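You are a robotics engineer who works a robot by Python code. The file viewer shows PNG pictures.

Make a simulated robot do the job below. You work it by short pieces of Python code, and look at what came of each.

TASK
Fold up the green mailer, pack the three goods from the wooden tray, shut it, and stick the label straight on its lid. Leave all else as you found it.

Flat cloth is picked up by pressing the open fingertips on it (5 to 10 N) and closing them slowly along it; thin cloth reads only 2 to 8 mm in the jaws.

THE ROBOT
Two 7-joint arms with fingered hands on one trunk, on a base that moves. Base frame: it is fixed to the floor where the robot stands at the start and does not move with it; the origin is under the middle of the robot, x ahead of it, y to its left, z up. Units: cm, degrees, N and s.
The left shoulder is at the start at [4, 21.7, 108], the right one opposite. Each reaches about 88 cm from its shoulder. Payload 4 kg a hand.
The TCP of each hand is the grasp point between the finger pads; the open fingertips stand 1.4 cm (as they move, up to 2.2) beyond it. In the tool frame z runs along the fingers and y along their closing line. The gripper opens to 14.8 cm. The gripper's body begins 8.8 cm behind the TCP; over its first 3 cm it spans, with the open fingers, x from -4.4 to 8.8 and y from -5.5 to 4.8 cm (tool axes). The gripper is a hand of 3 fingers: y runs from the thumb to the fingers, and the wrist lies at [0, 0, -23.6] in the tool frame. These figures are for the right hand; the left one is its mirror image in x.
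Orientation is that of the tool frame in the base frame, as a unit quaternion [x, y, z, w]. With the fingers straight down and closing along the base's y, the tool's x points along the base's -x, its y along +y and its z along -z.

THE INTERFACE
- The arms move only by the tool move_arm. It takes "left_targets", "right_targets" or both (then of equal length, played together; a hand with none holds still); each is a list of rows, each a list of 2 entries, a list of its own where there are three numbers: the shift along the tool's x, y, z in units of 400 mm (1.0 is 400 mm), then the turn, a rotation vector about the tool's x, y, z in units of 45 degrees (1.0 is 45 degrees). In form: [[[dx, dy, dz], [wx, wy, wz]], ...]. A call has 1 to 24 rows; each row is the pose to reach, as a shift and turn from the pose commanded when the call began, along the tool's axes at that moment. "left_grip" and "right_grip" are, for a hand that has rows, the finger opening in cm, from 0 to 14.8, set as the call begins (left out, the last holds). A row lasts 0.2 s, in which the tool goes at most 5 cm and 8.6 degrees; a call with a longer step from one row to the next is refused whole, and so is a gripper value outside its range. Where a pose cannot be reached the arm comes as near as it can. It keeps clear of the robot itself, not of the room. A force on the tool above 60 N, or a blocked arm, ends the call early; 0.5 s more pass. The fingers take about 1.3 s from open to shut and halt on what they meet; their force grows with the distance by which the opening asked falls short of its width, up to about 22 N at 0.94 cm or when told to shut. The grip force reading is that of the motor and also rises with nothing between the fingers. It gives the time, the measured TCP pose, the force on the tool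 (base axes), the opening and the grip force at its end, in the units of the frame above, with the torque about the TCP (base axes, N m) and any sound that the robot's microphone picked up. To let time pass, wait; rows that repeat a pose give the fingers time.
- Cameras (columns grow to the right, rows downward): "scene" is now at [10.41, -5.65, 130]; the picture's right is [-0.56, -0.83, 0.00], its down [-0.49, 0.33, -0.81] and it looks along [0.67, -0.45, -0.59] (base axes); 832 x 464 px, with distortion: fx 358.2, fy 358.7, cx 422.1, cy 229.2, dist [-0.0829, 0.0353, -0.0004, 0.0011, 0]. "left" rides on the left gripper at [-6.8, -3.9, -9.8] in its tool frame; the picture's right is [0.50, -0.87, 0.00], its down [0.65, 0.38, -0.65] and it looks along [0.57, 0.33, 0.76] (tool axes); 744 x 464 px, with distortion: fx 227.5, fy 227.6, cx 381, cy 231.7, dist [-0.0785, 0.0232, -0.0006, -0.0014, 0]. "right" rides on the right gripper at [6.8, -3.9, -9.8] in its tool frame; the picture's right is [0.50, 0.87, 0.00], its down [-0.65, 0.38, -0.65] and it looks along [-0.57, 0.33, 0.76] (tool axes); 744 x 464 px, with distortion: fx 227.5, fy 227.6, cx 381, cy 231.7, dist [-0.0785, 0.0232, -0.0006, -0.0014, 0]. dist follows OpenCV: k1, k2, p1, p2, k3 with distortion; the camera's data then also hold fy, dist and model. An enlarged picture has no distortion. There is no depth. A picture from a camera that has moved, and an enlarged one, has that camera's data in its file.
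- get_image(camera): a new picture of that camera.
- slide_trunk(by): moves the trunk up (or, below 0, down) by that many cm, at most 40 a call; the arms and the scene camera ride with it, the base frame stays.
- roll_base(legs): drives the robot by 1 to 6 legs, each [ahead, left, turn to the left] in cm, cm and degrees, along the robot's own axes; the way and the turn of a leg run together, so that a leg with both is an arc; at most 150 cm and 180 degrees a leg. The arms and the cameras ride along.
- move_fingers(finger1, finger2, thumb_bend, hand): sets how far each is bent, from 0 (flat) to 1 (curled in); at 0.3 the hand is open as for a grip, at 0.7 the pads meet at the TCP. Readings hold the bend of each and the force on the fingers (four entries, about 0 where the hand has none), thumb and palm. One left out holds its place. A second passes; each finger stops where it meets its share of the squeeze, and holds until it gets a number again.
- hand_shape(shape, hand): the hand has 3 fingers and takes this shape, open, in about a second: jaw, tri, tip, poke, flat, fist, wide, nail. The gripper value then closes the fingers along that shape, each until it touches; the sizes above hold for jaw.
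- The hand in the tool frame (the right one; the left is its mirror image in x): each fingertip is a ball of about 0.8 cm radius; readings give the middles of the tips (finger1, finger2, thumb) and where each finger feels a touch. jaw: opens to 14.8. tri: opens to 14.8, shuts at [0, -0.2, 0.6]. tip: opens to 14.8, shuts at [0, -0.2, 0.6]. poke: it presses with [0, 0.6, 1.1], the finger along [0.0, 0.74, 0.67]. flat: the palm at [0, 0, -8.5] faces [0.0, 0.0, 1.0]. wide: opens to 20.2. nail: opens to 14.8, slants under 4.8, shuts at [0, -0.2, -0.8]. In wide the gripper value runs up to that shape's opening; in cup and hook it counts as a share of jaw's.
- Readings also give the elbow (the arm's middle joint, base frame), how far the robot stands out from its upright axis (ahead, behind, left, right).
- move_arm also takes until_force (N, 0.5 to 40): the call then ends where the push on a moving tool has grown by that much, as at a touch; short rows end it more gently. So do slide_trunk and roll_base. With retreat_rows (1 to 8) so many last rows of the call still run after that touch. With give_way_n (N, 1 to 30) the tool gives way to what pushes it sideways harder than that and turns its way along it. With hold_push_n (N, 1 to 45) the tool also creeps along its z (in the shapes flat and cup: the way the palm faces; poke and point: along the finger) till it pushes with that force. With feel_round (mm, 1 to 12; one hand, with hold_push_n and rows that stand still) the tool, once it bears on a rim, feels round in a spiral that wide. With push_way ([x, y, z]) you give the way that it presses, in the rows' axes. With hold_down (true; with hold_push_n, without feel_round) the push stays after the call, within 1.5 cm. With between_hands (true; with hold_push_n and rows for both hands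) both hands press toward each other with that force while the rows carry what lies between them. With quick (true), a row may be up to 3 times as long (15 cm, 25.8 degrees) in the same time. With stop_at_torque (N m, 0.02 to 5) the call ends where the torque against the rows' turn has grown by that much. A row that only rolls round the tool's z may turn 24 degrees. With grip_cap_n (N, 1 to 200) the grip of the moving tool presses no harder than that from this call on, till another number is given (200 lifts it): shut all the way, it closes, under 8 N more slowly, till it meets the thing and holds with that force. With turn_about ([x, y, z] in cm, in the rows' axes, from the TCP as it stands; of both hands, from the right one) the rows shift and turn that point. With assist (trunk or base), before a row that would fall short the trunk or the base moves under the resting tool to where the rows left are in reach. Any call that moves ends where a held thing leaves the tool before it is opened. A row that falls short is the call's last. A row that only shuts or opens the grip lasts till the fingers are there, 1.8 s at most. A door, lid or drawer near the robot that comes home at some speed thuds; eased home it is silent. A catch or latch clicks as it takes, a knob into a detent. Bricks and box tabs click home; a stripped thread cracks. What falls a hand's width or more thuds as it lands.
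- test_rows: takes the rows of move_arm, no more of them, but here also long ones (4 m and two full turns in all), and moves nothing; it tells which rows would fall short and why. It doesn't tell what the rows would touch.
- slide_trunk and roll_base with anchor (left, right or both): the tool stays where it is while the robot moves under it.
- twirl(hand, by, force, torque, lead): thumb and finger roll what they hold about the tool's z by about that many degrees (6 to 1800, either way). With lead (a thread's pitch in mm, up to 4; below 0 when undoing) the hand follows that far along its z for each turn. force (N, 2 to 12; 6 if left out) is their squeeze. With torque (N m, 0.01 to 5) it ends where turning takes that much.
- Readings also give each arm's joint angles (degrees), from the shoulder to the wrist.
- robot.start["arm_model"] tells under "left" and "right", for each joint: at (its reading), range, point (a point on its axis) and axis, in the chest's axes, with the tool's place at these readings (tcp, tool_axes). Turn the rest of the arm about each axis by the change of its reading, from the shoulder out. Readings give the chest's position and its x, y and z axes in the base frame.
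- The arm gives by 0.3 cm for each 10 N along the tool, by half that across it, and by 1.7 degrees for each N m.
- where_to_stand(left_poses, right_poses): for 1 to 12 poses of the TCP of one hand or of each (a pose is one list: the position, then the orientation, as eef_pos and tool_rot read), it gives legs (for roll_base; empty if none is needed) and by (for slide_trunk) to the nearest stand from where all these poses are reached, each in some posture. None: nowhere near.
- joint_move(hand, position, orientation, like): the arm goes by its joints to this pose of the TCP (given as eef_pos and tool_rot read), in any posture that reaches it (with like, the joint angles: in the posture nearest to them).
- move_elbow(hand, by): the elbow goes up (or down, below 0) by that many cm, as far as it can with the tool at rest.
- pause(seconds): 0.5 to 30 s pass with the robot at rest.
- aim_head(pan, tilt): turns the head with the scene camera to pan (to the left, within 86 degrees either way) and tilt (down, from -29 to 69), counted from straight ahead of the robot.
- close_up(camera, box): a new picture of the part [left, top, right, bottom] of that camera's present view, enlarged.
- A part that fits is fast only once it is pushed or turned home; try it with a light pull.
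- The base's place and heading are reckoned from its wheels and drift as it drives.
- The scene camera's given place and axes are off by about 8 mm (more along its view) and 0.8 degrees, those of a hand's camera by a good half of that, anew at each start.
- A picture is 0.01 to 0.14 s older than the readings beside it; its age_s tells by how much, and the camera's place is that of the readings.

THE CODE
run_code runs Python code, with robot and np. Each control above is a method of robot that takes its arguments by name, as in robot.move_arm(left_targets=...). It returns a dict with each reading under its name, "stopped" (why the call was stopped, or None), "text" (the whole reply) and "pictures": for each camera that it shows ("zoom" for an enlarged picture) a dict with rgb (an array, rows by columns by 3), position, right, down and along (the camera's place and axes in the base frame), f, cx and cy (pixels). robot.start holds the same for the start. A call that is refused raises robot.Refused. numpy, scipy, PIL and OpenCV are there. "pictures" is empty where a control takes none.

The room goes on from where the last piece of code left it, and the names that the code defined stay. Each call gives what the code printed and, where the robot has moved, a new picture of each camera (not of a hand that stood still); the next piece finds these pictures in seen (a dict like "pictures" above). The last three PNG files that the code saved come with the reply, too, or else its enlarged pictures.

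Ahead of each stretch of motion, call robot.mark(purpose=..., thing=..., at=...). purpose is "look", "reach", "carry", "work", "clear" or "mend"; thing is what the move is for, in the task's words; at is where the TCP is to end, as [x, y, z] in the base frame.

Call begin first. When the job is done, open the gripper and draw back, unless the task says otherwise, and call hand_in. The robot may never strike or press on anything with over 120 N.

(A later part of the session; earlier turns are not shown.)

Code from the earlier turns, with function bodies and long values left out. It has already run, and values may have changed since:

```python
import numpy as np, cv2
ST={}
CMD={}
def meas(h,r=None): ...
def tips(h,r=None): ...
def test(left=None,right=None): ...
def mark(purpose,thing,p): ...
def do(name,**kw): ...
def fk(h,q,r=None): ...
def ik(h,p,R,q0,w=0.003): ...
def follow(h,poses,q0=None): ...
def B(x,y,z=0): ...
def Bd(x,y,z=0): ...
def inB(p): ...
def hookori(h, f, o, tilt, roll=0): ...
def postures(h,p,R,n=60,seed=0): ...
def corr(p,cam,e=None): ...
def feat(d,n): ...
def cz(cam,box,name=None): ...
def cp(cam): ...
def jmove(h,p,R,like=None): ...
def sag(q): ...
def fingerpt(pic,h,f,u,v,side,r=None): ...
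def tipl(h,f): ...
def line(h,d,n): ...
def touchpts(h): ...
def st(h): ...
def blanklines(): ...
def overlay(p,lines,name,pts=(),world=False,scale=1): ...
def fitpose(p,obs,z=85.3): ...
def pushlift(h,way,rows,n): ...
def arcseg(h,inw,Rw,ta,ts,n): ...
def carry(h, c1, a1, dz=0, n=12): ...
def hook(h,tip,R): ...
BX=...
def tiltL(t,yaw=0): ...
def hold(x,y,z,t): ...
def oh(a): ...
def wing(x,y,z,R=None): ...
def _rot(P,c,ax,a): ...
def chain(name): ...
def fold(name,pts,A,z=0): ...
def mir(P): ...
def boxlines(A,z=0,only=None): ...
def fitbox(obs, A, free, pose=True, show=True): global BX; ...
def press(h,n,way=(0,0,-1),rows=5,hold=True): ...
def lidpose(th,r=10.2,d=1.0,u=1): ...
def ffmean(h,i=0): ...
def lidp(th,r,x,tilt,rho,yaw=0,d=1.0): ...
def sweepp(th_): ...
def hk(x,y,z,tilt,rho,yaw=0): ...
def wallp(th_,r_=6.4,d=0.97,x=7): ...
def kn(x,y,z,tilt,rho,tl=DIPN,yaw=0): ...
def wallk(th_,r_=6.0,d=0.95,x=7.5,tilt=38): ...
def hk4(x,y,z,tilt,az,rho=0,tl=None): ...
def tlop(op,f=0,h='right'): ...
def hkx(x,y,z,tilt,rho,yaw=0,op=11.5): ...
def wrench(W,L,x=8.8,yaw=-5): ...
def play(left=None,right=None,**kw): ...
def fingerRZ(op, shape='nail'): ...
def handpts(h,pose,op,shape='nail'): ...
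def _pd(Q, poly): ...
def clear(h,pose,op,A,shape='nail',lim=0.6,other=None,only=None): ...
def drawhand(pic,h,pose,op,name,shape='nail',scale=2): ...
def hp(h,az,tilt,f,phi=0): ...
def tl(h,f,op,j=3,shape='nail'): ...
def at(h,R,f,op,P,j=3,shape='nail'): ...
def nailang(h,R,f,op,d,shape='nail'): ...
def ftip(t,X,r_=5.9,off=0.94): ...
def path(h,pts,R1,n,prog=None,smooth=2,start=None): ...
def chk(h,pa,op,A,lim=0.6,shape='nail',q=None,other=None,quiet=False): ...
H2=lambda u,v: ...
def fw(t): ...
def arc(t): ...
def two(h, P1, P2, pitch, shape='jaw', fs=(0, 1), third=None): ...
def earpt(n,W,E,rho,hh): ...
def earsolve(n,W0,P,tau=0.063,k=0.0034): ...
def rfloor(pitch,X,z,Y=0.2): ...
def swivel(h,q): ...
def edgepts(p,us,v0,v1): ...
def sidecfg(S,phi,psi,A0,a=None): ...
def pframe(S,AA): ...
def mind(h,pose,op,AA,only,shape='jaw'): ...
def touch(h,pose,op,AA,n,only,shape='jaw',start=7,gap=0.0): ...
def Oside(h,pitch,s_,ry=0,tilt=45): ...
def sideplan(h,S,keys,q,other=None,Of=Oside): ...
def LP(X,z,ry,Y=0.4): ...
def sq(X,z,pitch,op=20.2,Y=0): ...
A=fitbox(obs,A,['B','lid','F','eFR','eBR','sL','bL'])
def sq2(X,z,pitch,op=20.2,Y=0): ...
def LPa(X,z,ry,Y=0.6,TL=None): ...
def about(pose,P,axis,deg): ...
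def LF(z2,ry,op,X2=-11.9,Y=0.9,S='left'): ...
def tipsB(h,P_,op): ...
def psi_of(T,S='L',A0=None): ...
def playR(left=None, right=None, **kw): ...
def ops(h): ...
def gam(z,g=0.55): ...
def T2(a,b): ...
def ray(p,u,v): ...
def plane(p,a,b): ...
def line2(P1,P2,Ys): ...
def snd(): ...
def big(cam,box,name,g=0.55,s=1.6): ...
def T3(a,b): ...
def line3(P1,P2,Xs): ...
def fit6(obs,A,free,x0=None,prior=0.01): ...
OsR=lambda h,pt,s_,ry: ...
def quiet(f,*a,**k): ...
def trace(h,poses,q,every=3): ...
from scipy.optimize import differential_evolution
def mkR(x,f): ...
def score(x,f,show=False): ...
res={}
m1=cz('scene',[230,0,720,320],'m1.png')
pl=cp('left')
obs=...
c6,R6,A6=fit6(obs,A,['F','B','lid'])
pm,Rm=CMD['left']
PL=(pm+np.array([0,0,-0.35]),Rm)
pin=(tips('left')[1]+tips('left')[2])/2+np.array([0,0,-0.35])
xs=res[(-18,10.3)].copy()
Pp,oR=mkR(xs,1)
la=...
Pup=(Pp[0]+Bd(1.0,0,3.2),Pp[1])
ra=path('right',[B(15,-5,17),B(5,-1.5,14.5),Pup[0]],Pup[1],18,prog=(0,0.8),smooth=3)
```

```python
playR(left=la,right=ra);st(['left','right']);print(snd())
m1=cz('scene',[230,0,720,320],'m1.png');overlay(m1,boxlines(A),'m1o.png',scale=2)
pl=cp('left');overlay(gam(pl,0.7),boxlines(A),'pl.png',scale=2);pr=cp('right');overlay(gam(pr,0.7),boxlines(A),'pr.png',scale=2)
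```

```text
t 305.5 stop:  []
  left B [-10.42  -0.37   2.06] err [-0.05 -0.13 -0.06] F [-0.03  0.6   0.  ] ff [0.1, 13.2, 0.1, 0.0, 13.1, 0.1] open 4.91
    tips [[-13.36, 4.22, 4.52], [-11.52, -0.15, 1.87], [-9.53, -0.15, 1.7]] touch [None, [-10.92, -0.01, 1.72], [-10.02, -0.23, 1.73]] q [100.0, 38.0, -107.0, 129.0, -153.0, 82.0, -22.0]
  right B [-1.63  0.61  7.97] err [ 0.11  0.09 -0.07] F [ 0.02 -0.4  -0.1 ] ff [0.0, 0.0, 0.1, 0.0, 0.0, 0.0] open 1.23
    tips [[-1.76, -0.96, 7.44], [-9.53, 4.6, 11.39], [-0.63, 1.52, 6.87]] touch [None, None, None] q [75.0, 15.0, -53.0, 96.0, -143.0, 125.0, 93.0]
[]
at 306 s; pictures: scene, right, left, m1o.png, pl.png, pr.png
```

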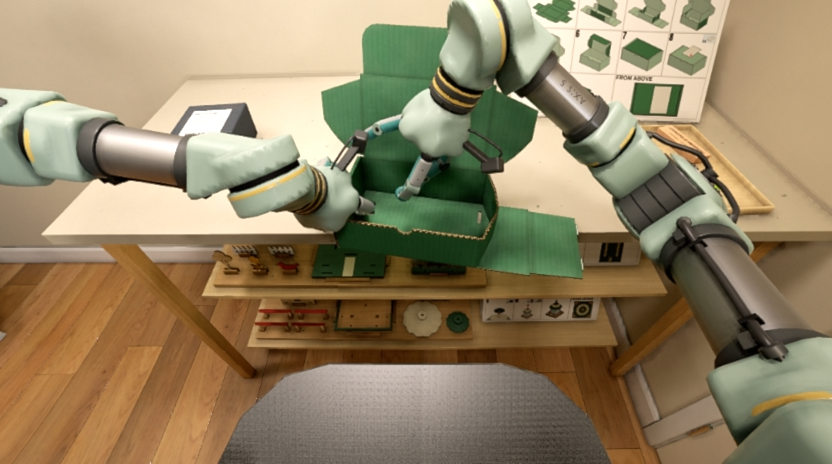

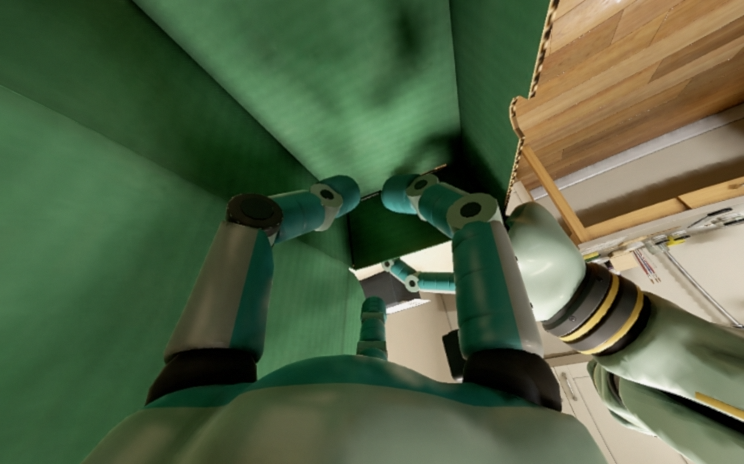

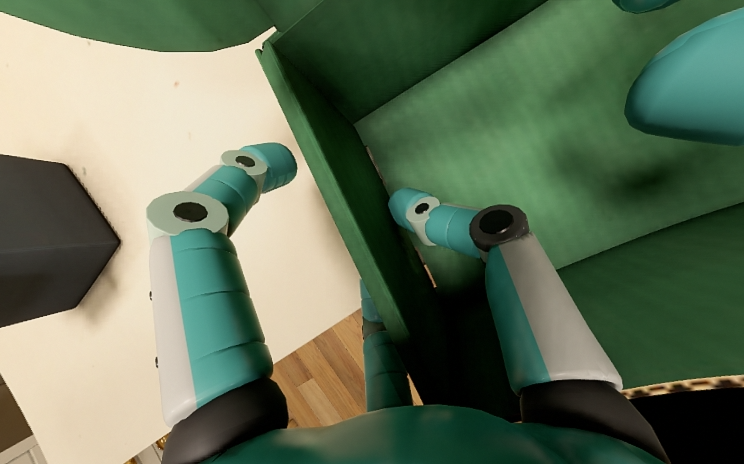

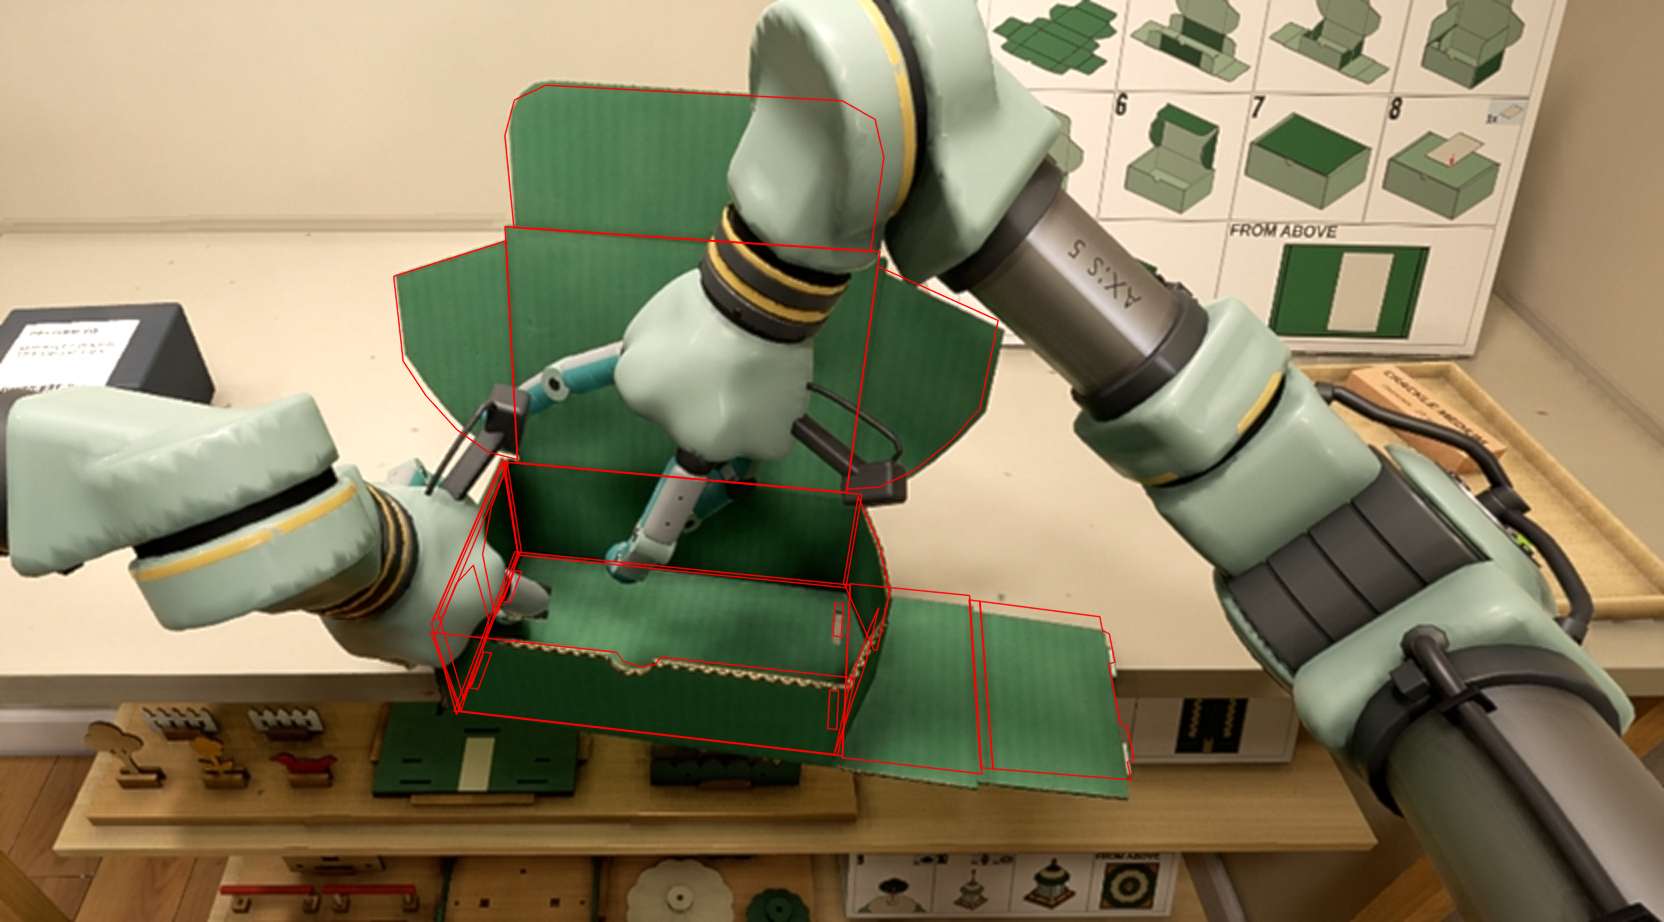

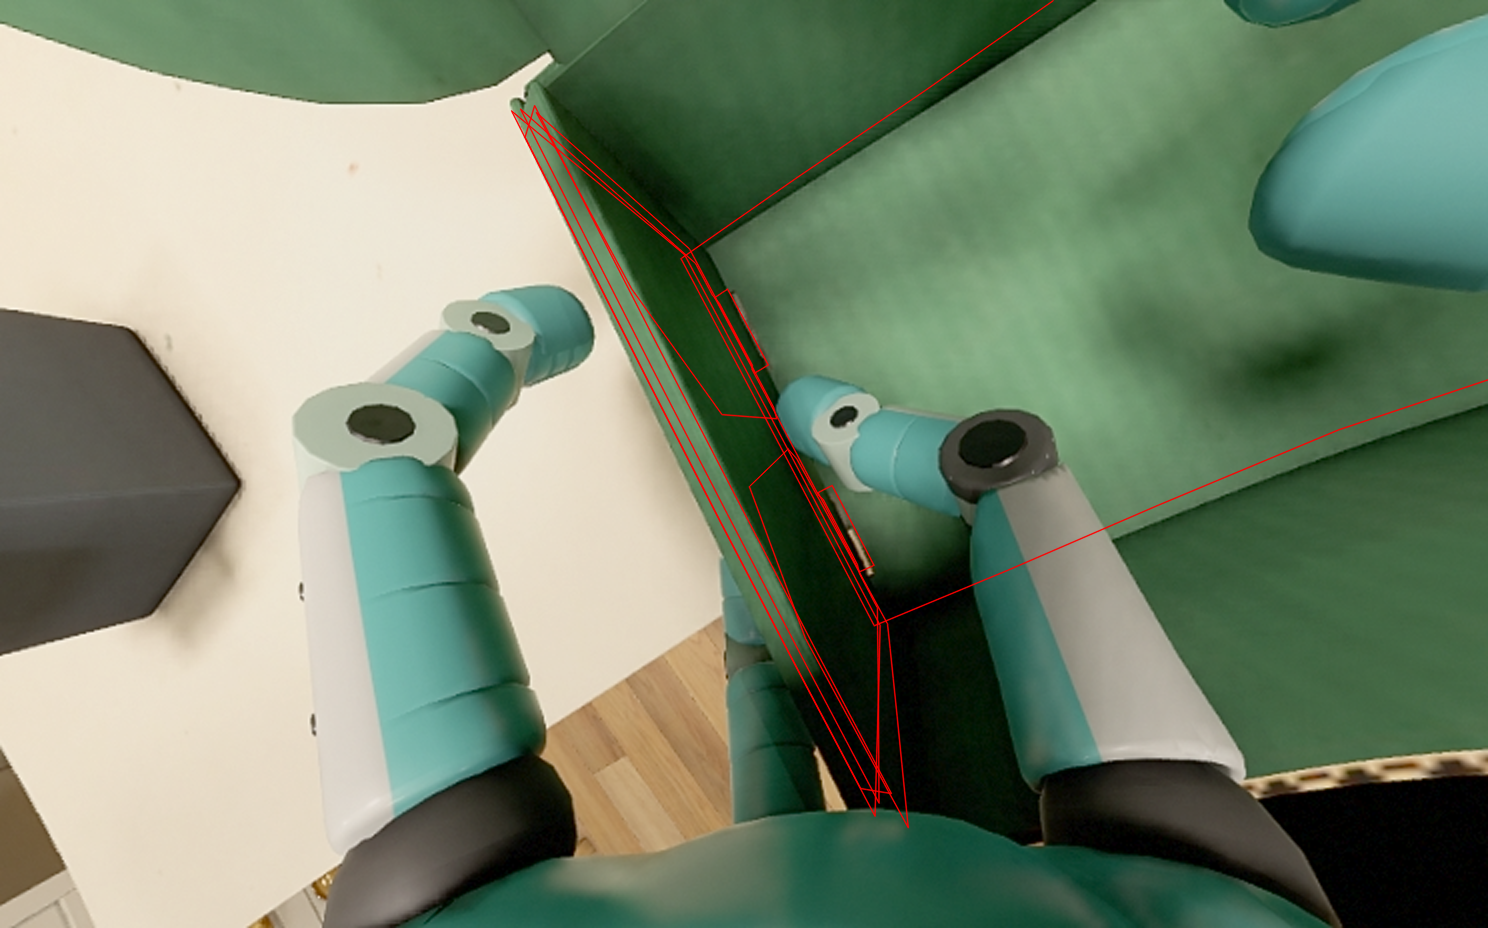

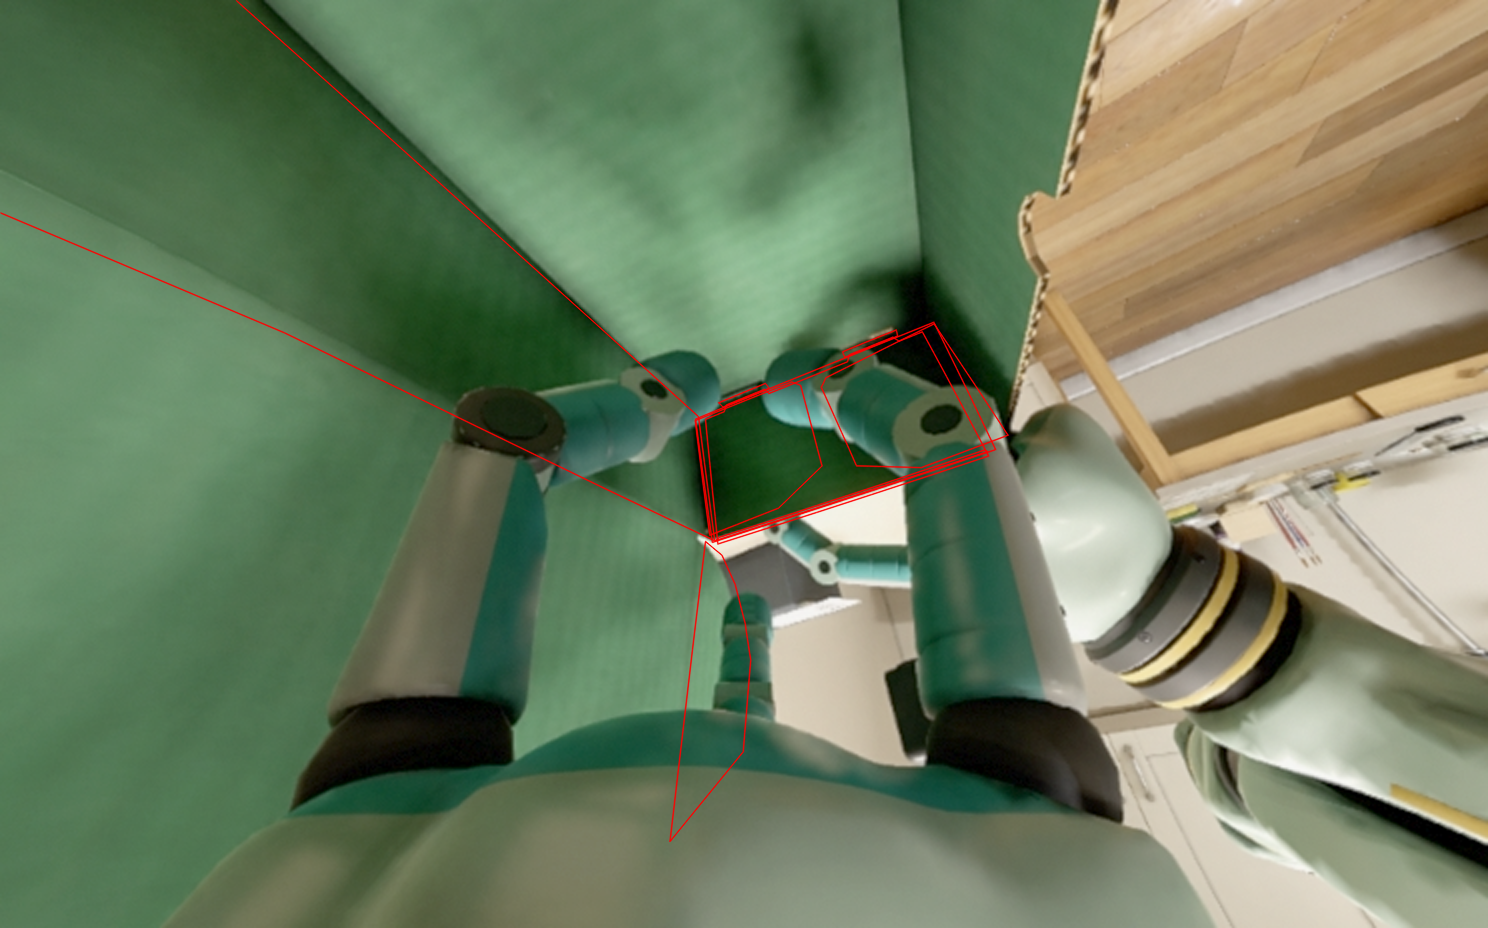

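```python
f2=inB(tips('right')[1]);p0,R0=CMD['right'];d=Bd(-10.28-f2[0],4.5-f2[1],0)
ra=[(p0+d*s+np.array([0,0,-z]),R0) for s,z in ((0.5,0.6),(0.9,1.3),(1,1.9),(1,2.4),(1,2.8),(1,3.1),(1,3.4))]
mark('work','green mailer left wall top',ra[-1][0])
playR(right=ra,until_force=4);st(['left','right']);print(snd())
za=big('left',[200,0,420,200],'za.png',0.7,1.5)
```

```text
t 307.7 stop:  []
  left B [-10.42  -0.37   2.04] err [-0.05 -0.13 -0.08] F [ 0.3  -0.09 -1.3 ] ff [0.1, 13.0, 0.0, 0.0, 13.2, 0.0] open 4.91
    tips [[-13.36, 4.23, 4.49], [-11.52, -0.15, 1.85], [-9.53, -0.15, 1.68]] touch [None, [-11.04, -0.13, 1.65], [-10.09, -0.12, 1.67]] q [100.0, 38.0, -107.0, 129.0, -153.0, 82.0, -22.0]
  right B [-2.26  0.55  4.62] err [ 0.23  0.13 -0.02] F [ 0.82 -0.47  0.5 ] ff [0.0, 0.6, 0.0, 0.1, 0.1, 0.1] open 1.23
    tips [[-2.4, -1.02, 4.09], [-10.28, 4.68, 8.36], [-1.26, 1.47, 3.52]] touch [None, [-10.03, 4.61, 7.68], None] q [71.0, 15.0, -54.0, 96.0, -145.0, 122.0, 94.0]
[]
at 308 s; pictures: scene, right, za.png
```

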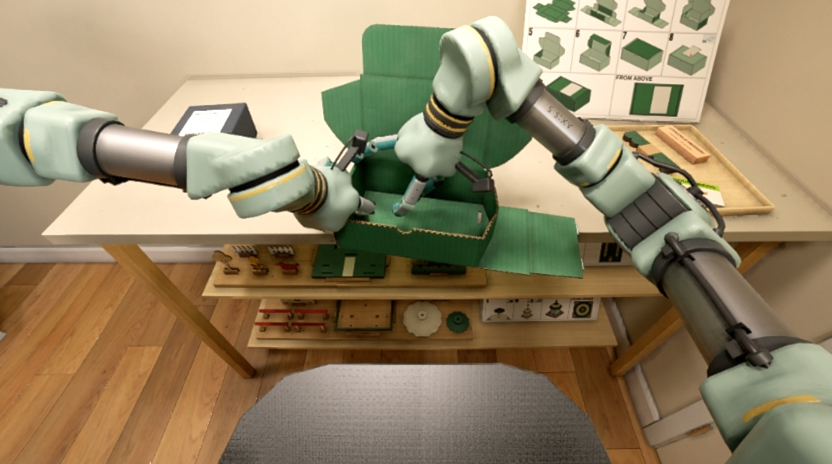

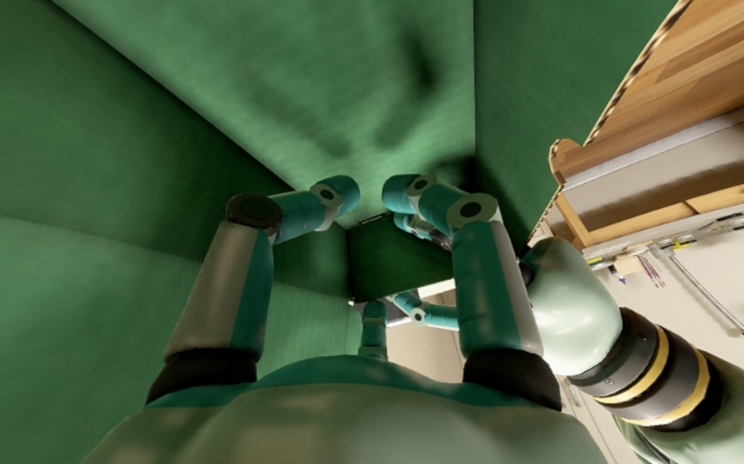

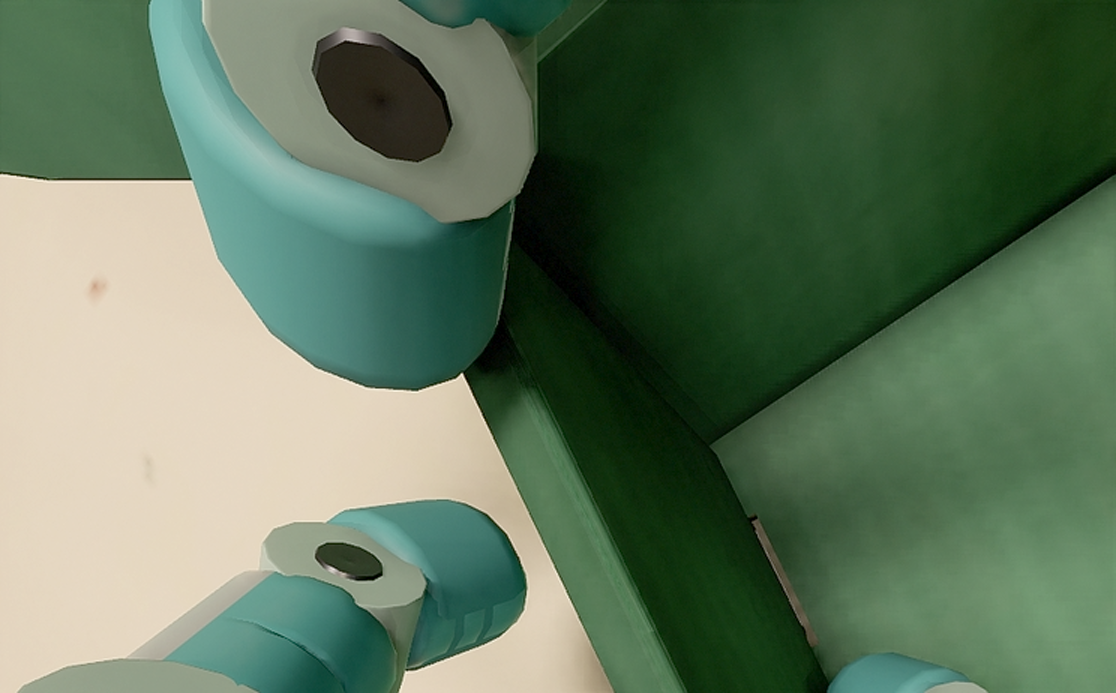

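```python
p0,R0=CMD['right'];pa=[(p0+Bd(0.25,-0.1,0.12),R0)]+[(p0+Bd(0.42,-0.15,0.1),R0)]
playR(right=pa);st('right')
press('right',22,way=Bd(-0.08,0,-1),rows=10,hold=False);st(['left','right']);print(snd())
za=big('left',[200,0,420,200],'za.png',0.7,1.5)
```

```text
t 308.7 stop:  []
  right B [-2.09  0.39  4.66] err [-0.02  0.11 -0.08] F [ 0.12 -0.4   0.2 ] ff [0.1, 0.0, 0.0, 0.2, 0.0, 0.0] open 1.23
    tips [[-2.23, -1.18, 4.13], [-10.3, 4.59, 8.67], [-1.1, 1.31, 3.56]] touch [None, None, None] q [71.0, 15.0, -54.0, 97.0, -145.0, 122.0, 94.0]
t 311.2 stop:  []
  left B [-10.4   -0.39   2.01] err [-0.03 -0.15 -0.11] F [-0.97  1.56 -3.7 ] ff [0.0, 13.0, 0.1, 0.1, 11.9, 0.0] open 4.9
    tips [[-13.34, 4.2, 4.47], [-11.57, -0.25, 1.87], [-9.51, -0.17, 1.65]] touch [None, [-10.98, -0.17, 1.72], [-10.08, -0.16, 1.68]] q [100.0, 38.0, -107.0, 129.0, -153.0, 82.0, -22.0]
  right B [-2.23  0.46  1.85] err [0. 0. 0.] F [ 2.13 -0.61 18.  ] ff [0.1, 8.3, 0.0, 0.0, 9.4, 0.0] open 1.03
    tips [[-2.36, -1.09, 1.28], [-11.01, 4.99, 7.83], [-1.49, 1.15, 0.94]] touch [None, [-10.05, 4.63, 7.6], [-1.58, 0.91, -0.01]] q [67.0, 16.0, -54.0, 98.0, -146.0, 117.0, 94.0]
[]
at 311 s; pictures: scene, right, za.png
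```

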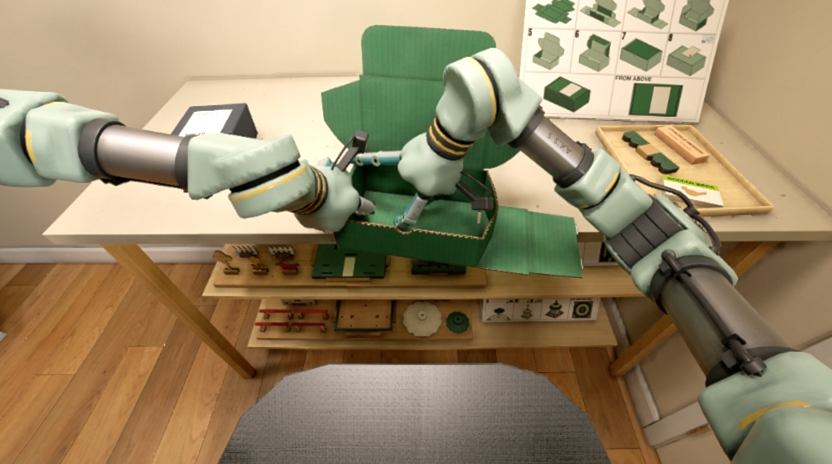

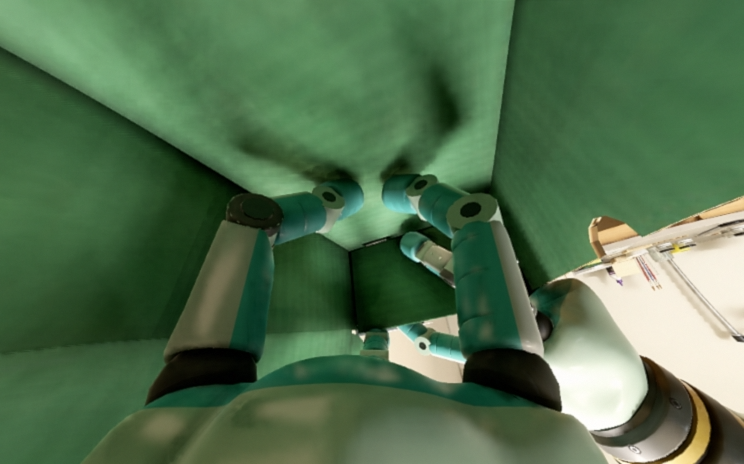

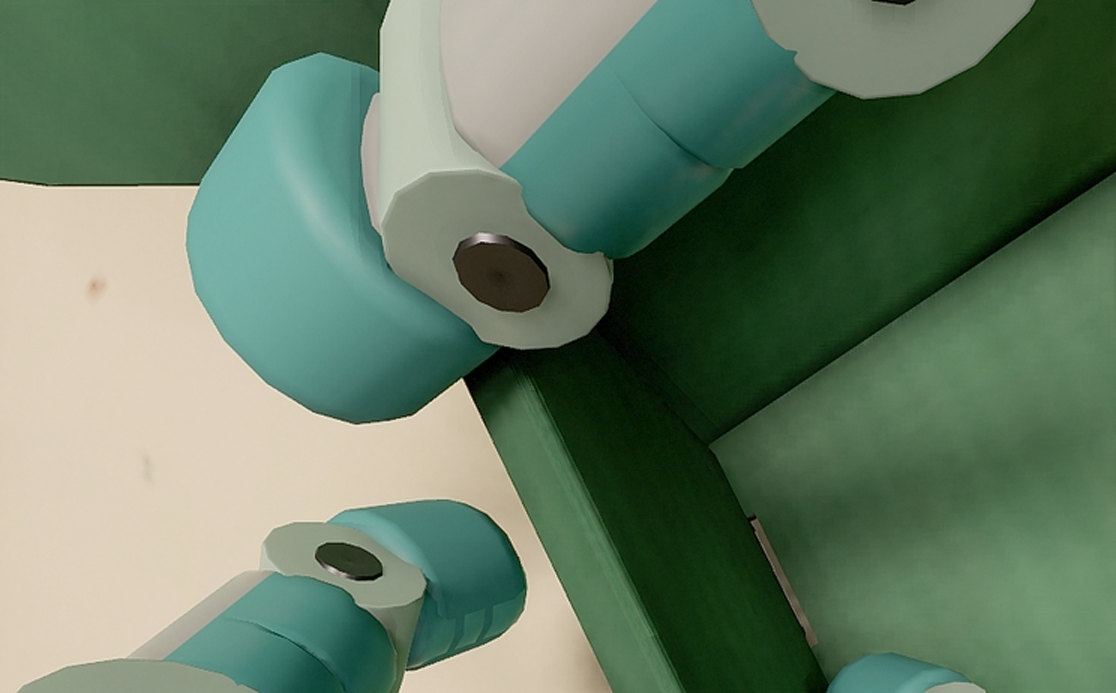

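```python
print(ST['r']['right_bend'])
do('move_fingers',hand='right',finger2=0.55);st(['left','right']);print(snd(),ST['r']['right_bend'])
za=big('left',[200,0,420,200],'za.png',0.7,1.5)
```

```text
[0.66, 0.0, 0.66]
t 312.1 stop:  []
  left B [-10.4   -0.39   2.02] err [-0.03 -0.15 -0.1 ] F [-1.03  0.66 -4.2 ] ff [0.1, 12.8, 0.0, 0.1, 11.7, 0.1] open 4.9
    tips [[-13.33, 4.21, 4.49], [-11.57, -0.25, 1.88], [-9.51, -0.17, 1.66]] touch [None, [-10.96, 0.01, 1.66], [-10.08, -0.2, 1.73]] q [100.0, 38.0, -107.0, 129.0, -153.0, 82.0, -22.0]
  right B [-2.3   0.66  1.88] err [-0.08  0.2   0.03] F [ 1.8  -2.43 20.3 ] ff [0.0, 5.5, 0.1, 0.0, 13.9, 0.0] open 1.07
    tips [[-2.44, -0.9, 1.32], [-11.12, 5.23, 7.79], [-1.42, 1.56, 1.02]] touch [None, [-10.16, 4.94, 7.66], [-1.48, 1.15, -0.07]] q [67.0, 16.0, -54.0, 98.0, -146.0, 118.0, 94.0]
[] [0.66, 0.0, 0.66]
at 312 s; pictures: scene, za.png
```

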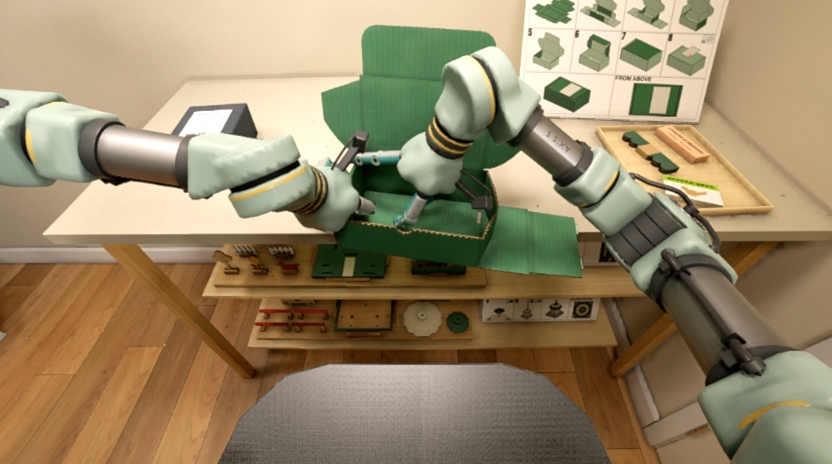

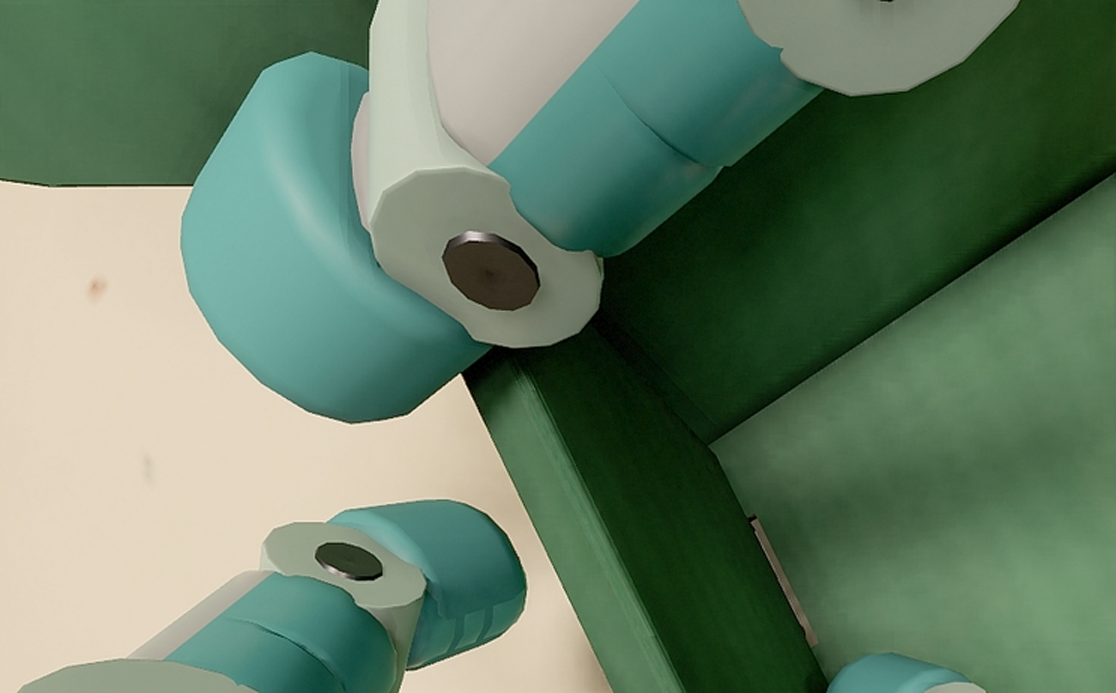

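```python
do('move_fingers',hand='right',finger2=0.0)
p0,R0=CMD['right'];f2=tips('right')[1];c1=about((p0,R0),f2,Bd(0,1,0),-5)
ra=[(p0+Bd(-0.1,-0.1,0.8),R0),(p0+Bd(0.1,-0.3,1.6),R0),((p0+c1[0])/2+Bd(0.65,-0.6,1.85),about((p0,R0),f2,Bd(0,1,0),-2.5)[1]),(c1[0]+Bd(1.0,-0.8,1.85),c1[1])]
o=ops('right');print(clear('right',(c1[0]+Bd(1.0,-0.8,0.3),c1[1]),o,A,'jaw',2,other=('left',meas('left'),[10.3,1,0.2],'jaw')))
p0l,R0l=CMD['left'];la=[(p0l+np.array([0,0,-0.35*s]),R0l) for s in (0.3,0.7,1,1)]
playR(right=ra,left=la);st(['left','right']);print(snd(),ST['r']['right_bend'])
```

```text
{'f1>base': (1.51, 'tip', 'in'), 'f3>base': (1.22, 'tip', 'in'), 'f1>F': (0.98, 'mid', 'in'), 'f2>B': (1.43, 'tip', 'in'), 'f2>lid': (1.52, 'tip', 'in'), 'f2>eBL': (0.12, 'tip', 'in'), 'f2>wL': (1.45, 'tip', 'in'), 'f2>sL': (-0.16, 'tip', 'in'), 'f2>aL': (-0.56, 'tip', 'out'), 'f2>bL': (-0.56, 'tip', 'in'), 'cam>eFR': (1.47, '', 'in'), 'f1>table': (1.86, 'tip'), 'f3>table': (1.57, 'tip')}
!! ['stopped in row 4 (right hand): the held thing left the tool; the commanded pose is now the measured one']
t 314.3 stop: stopped in row 4 (right hand): the held thing left the tool; the commanded pose is now the []
  left B [-10.32  -0.38   1.87] err [0. 0. 0.] F [ 0.91 -0.16  1.4 ] ff [0.1, 12.8, 0.0, 0.0, 13.4, 0.1] open 4.9
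    tips [[-13.26, 4.22, 4.33], [-11.49, -0.23, 1.72], [-9.43, -0.16, 1.51]] touch [None, [-10.88, -0.1, 1.57], [-9.99, -0.13, 1.53]] q [100.0, 38.0, -107.0, 129.0, -153.0, 82.0, -22.0]
  right B [-1.84 -0.07  2.87] err [0. 0. 0.] F [-1.2  -0.05  0.7 ] ff [0.0, 1.4, 0.0, 0.1, 0.1, 0.1] open 1.16
    tips [[-1.96, -1.64, 2.33], [-10.75, 4.6, 8.02], [-0.94, 0.83, 1.85]] touch [None, [-10.33, 4.53, 7.52], None] q [71.0, 16.0, -57.0, 98.0, -143.0, 119.0, 96.0]
['stopped in row 4 (right hand): the held thing left the tool; the commanded pose is now the measured one'] [0.66, 0.0, 0.66]
at 314 s; pictures: scene, right
```

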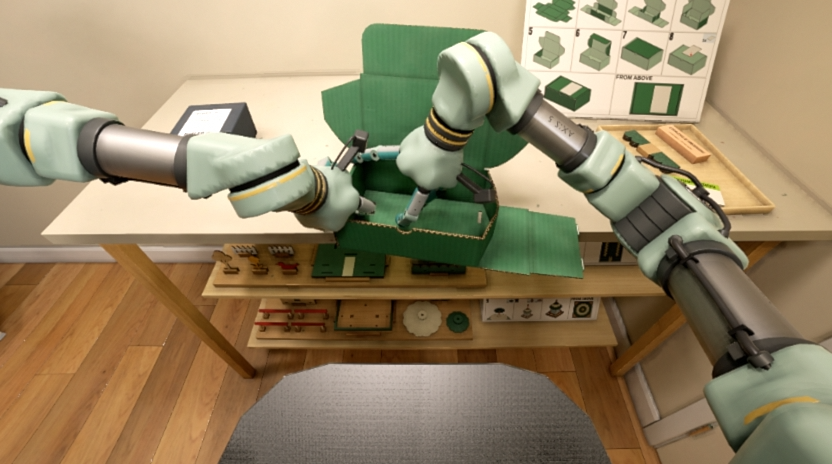

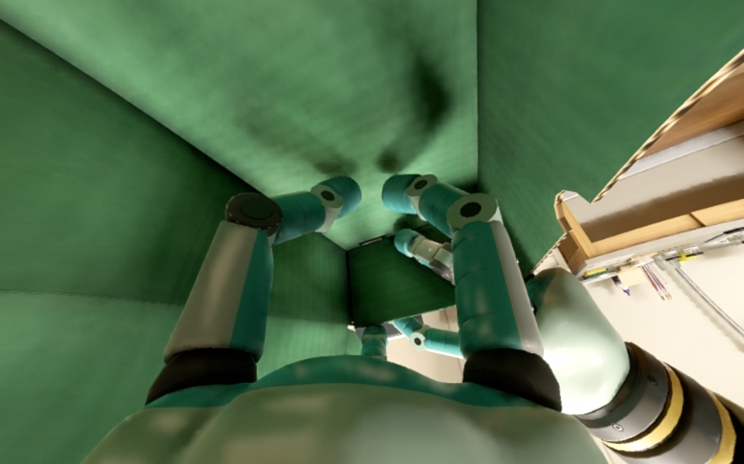

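```python
p0,R0=CMD['right'];f2=tips('right')[1]
ra=[(p0+Bd(0.25,0,0.35),R0),(p0+Bd(0.65,0,0.42),R0)]
playR(right=ra);st('right')
press('right',24,way=Bd(-0.03,0,-1),rows=10,hold=False);st(['left','right']);print(snd())
za=big('left',[200,0,420,200],'za.png',0.7,1.5)
```

```text
t 315.3 stop:  []
  right B [-1.1   0.02  3.32] err [0.1  0.09 0.03] F [-0.04  1.    1.2 ] ff [0.0, 1.9, 0.0, 0.1, 0.0, 0.0] open 1.17
    tips [[-1.22, -1.55, 2.78], [-9.95, 4.36, 8.27], [-0.19, 0.92, 2.3]] touch [None, [-10.16, 4.35, 7.49], None] q [71.0, 17.0, -56.0, 98.0, -143.0, 119.0, 96.0]
t 317.6 stop:  []
  left B [-10.42  -0.38   1.95] err [-0.1  -0.    0.08] F [-3.61  0.25 -0.2 ] ff [0.0, 14.6, 0.0, 0.1, 10.8, 0.0] open 4.86
    tips [[-13.38, 4.19, 4.42], [-11.59, -0.24, 1.81], [-9.69, -0.25, 1.67]] touch [None, [-11.08, 0.1, 1.63], [-10.18, -0.18, 1.6]] q [100.0, 38.0, -107.0, 129.0, -153.0, 82.0, -22.0]
  right B [-0.9   0.41  1.96] err [0. 0. 0.] F [ 7.29  2.71 25.  ] ff [0.0, 10.2, 0.0, 0.0, 17.2, 0.0] open 0.92
    tips [[-1.07, -1.15, 1.39], [-9.59, 5.16, 7.7], [-0.16, 1.07, 1.06]] touch [None, [-10.51, 5.29, 7.72], [-0.17, 0.74, 0.17]] q [68.0, 18.0, -56.0, 99.0, -144.0, 116.0, 97.0]
[]
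at 318 s; pictures: scene, right, za.png
```

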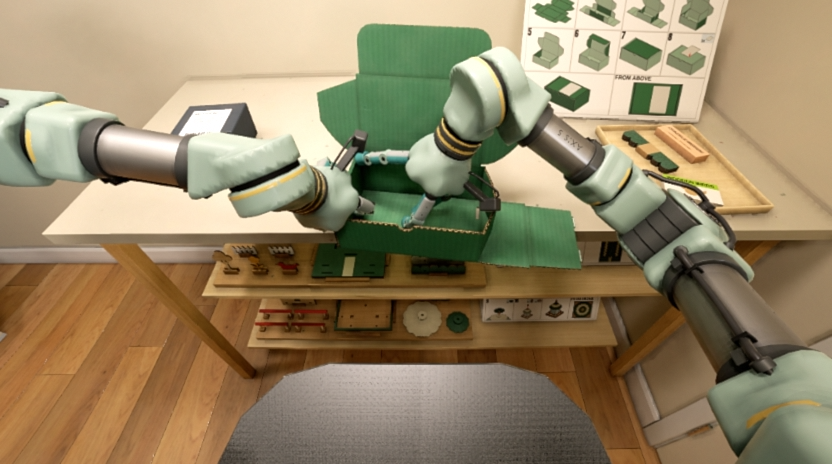

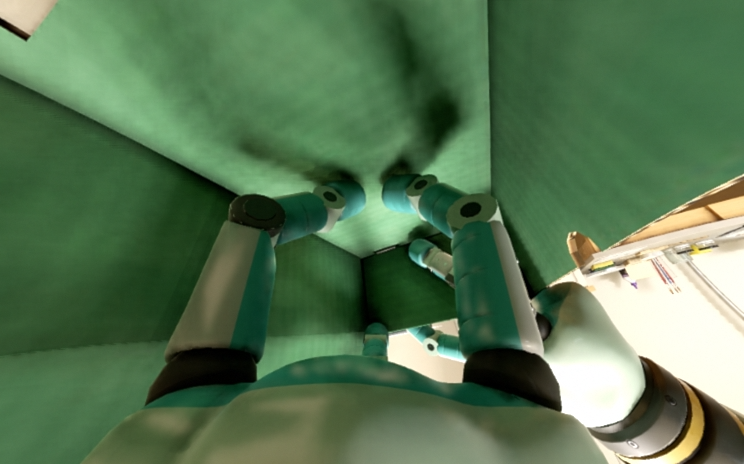

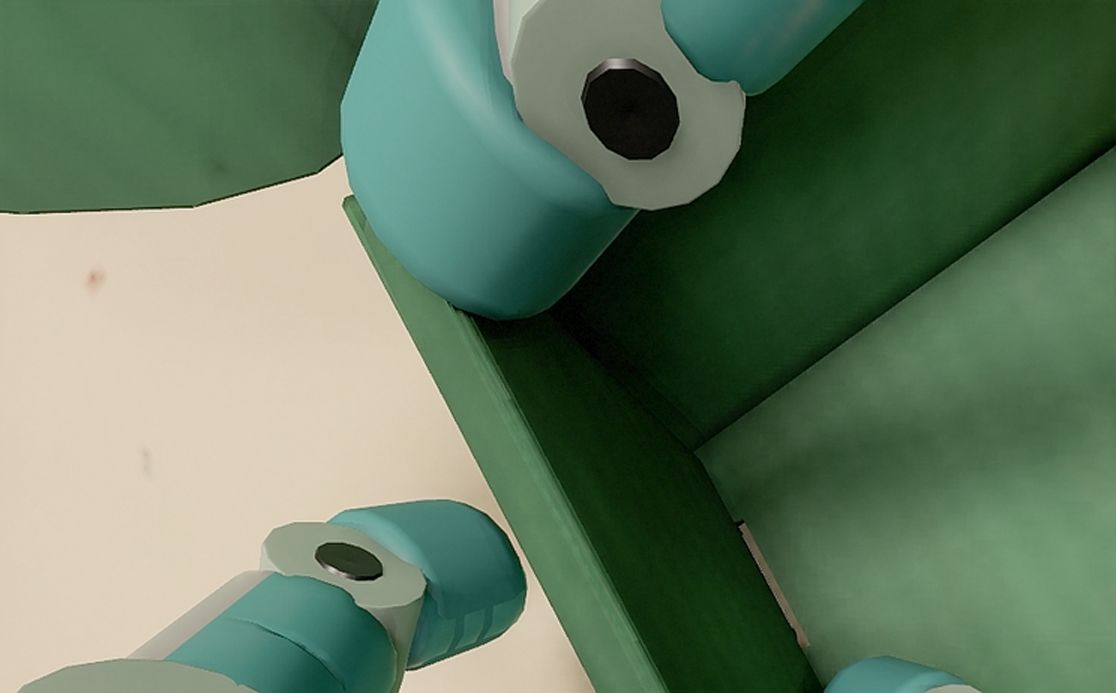

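```python
zc=big('right',[350,215,450,285],'zc.png',0.4,2);zb=big('left',[340,110,460,310],'zb.png',0.5,2)
print(inB(zc['position']))
```

```text
[ 9.44 -3.21  8.2 ]
at 318 s; pictures: zc.png, zb.png
```

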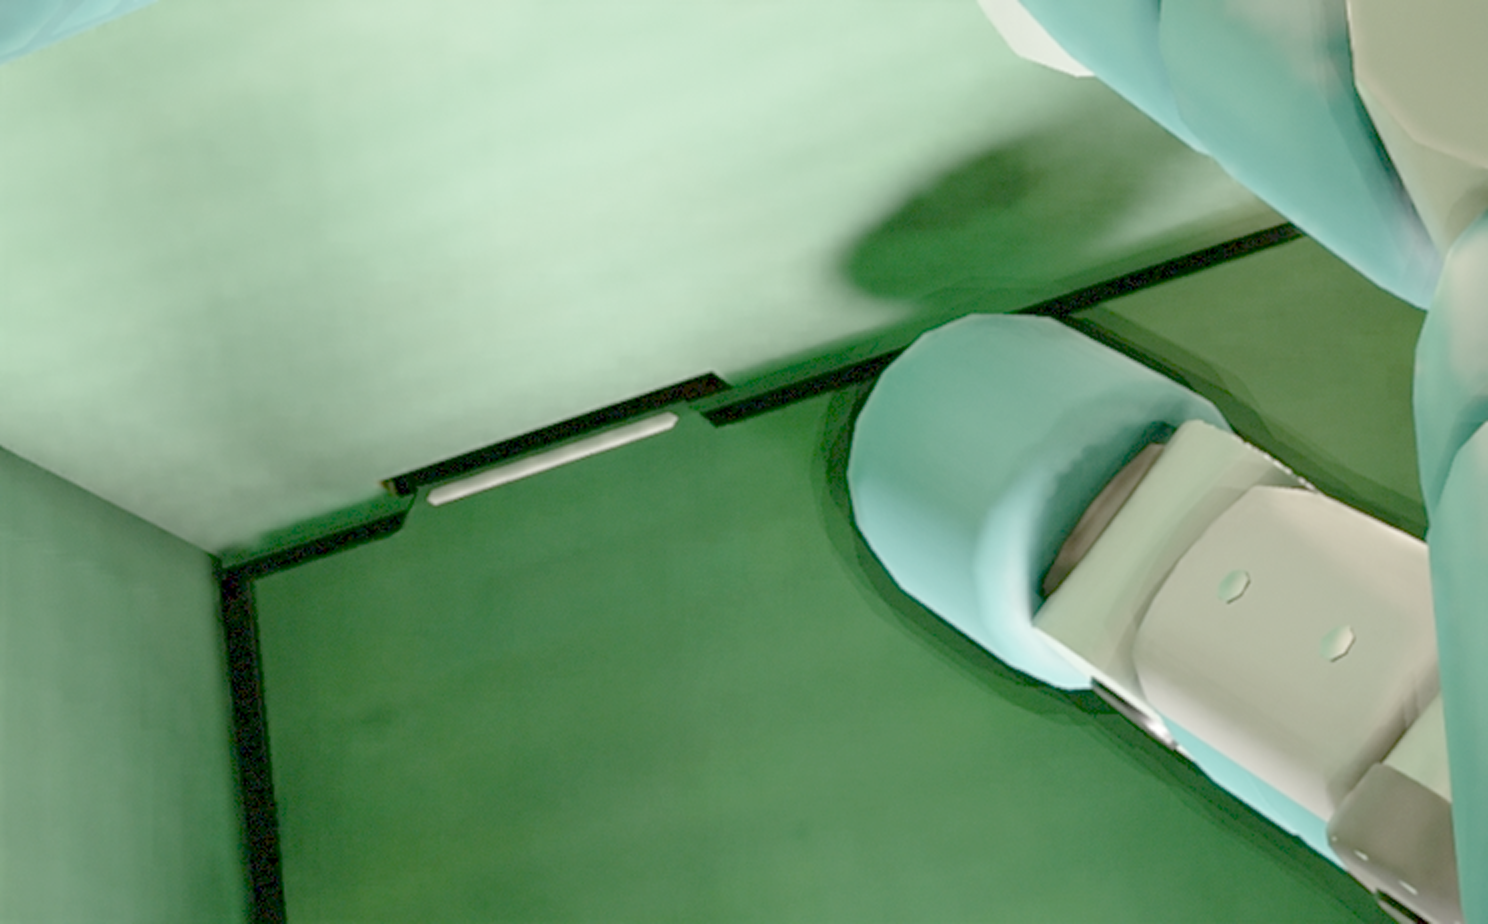

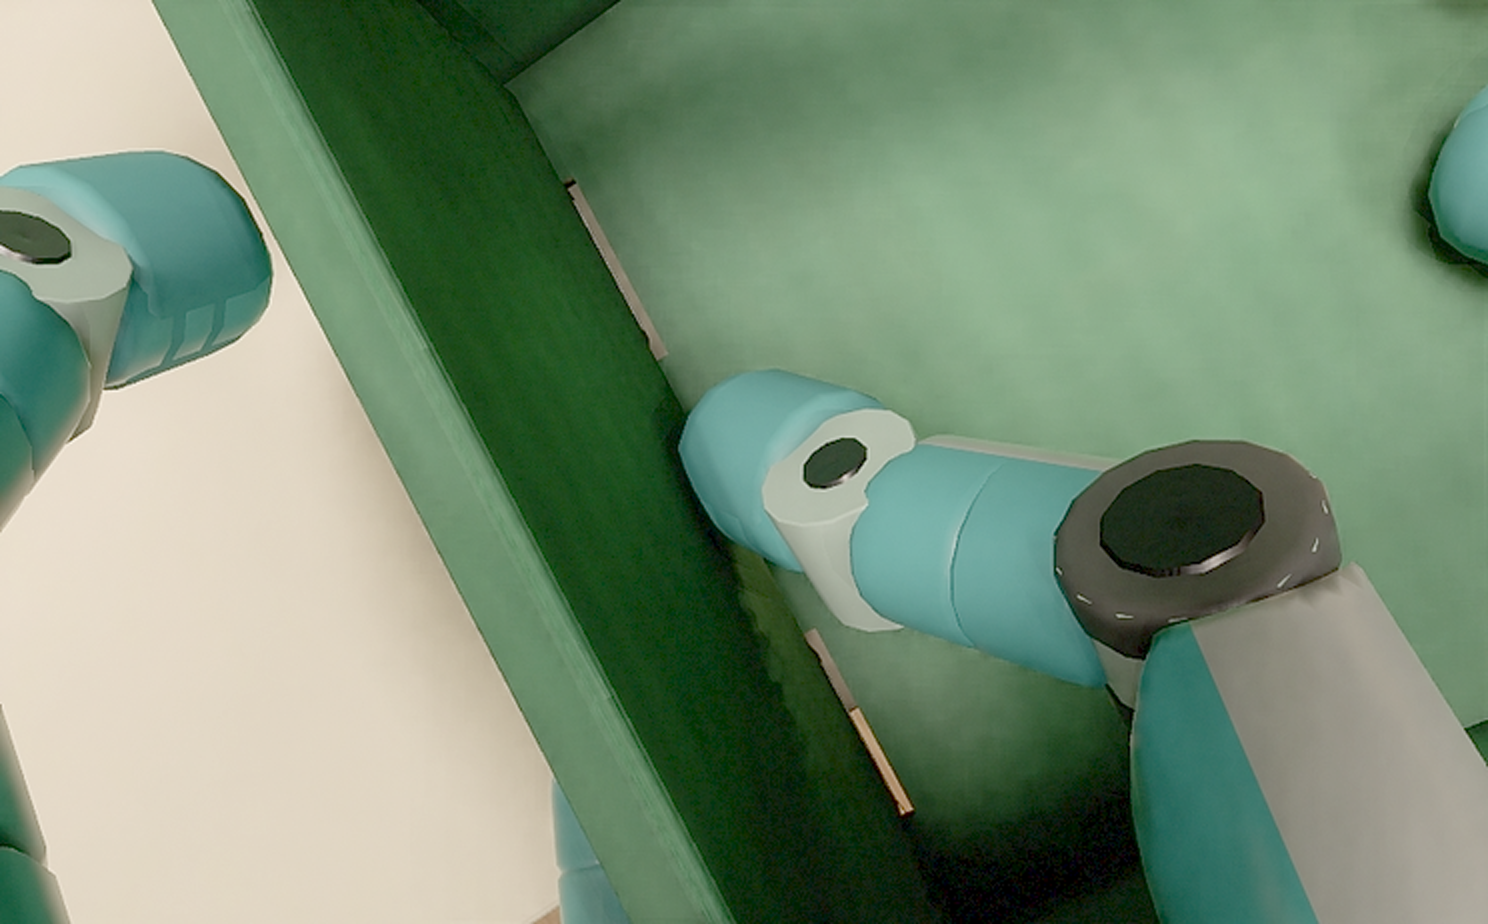

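```python
m1=cz('scene',[230,0,720,320],'m1.png');BX['a']=-5.5;BX['c']=B(0,0,0)+np.array([-0.2,0.5,0]);overlay(m1,boxlines(A),'m1o.png',scale=2)
pl=cp('left');overlay(gam(pl,0.7),boxlines(A),'pl.png',scale=2);pr=cp('right');overlay(gam(pr,0.7),boxlines(A),'pr.png',scale=2)
```

```text
at 318 s; pictures: m1o.png, pl.png, pr.png
```

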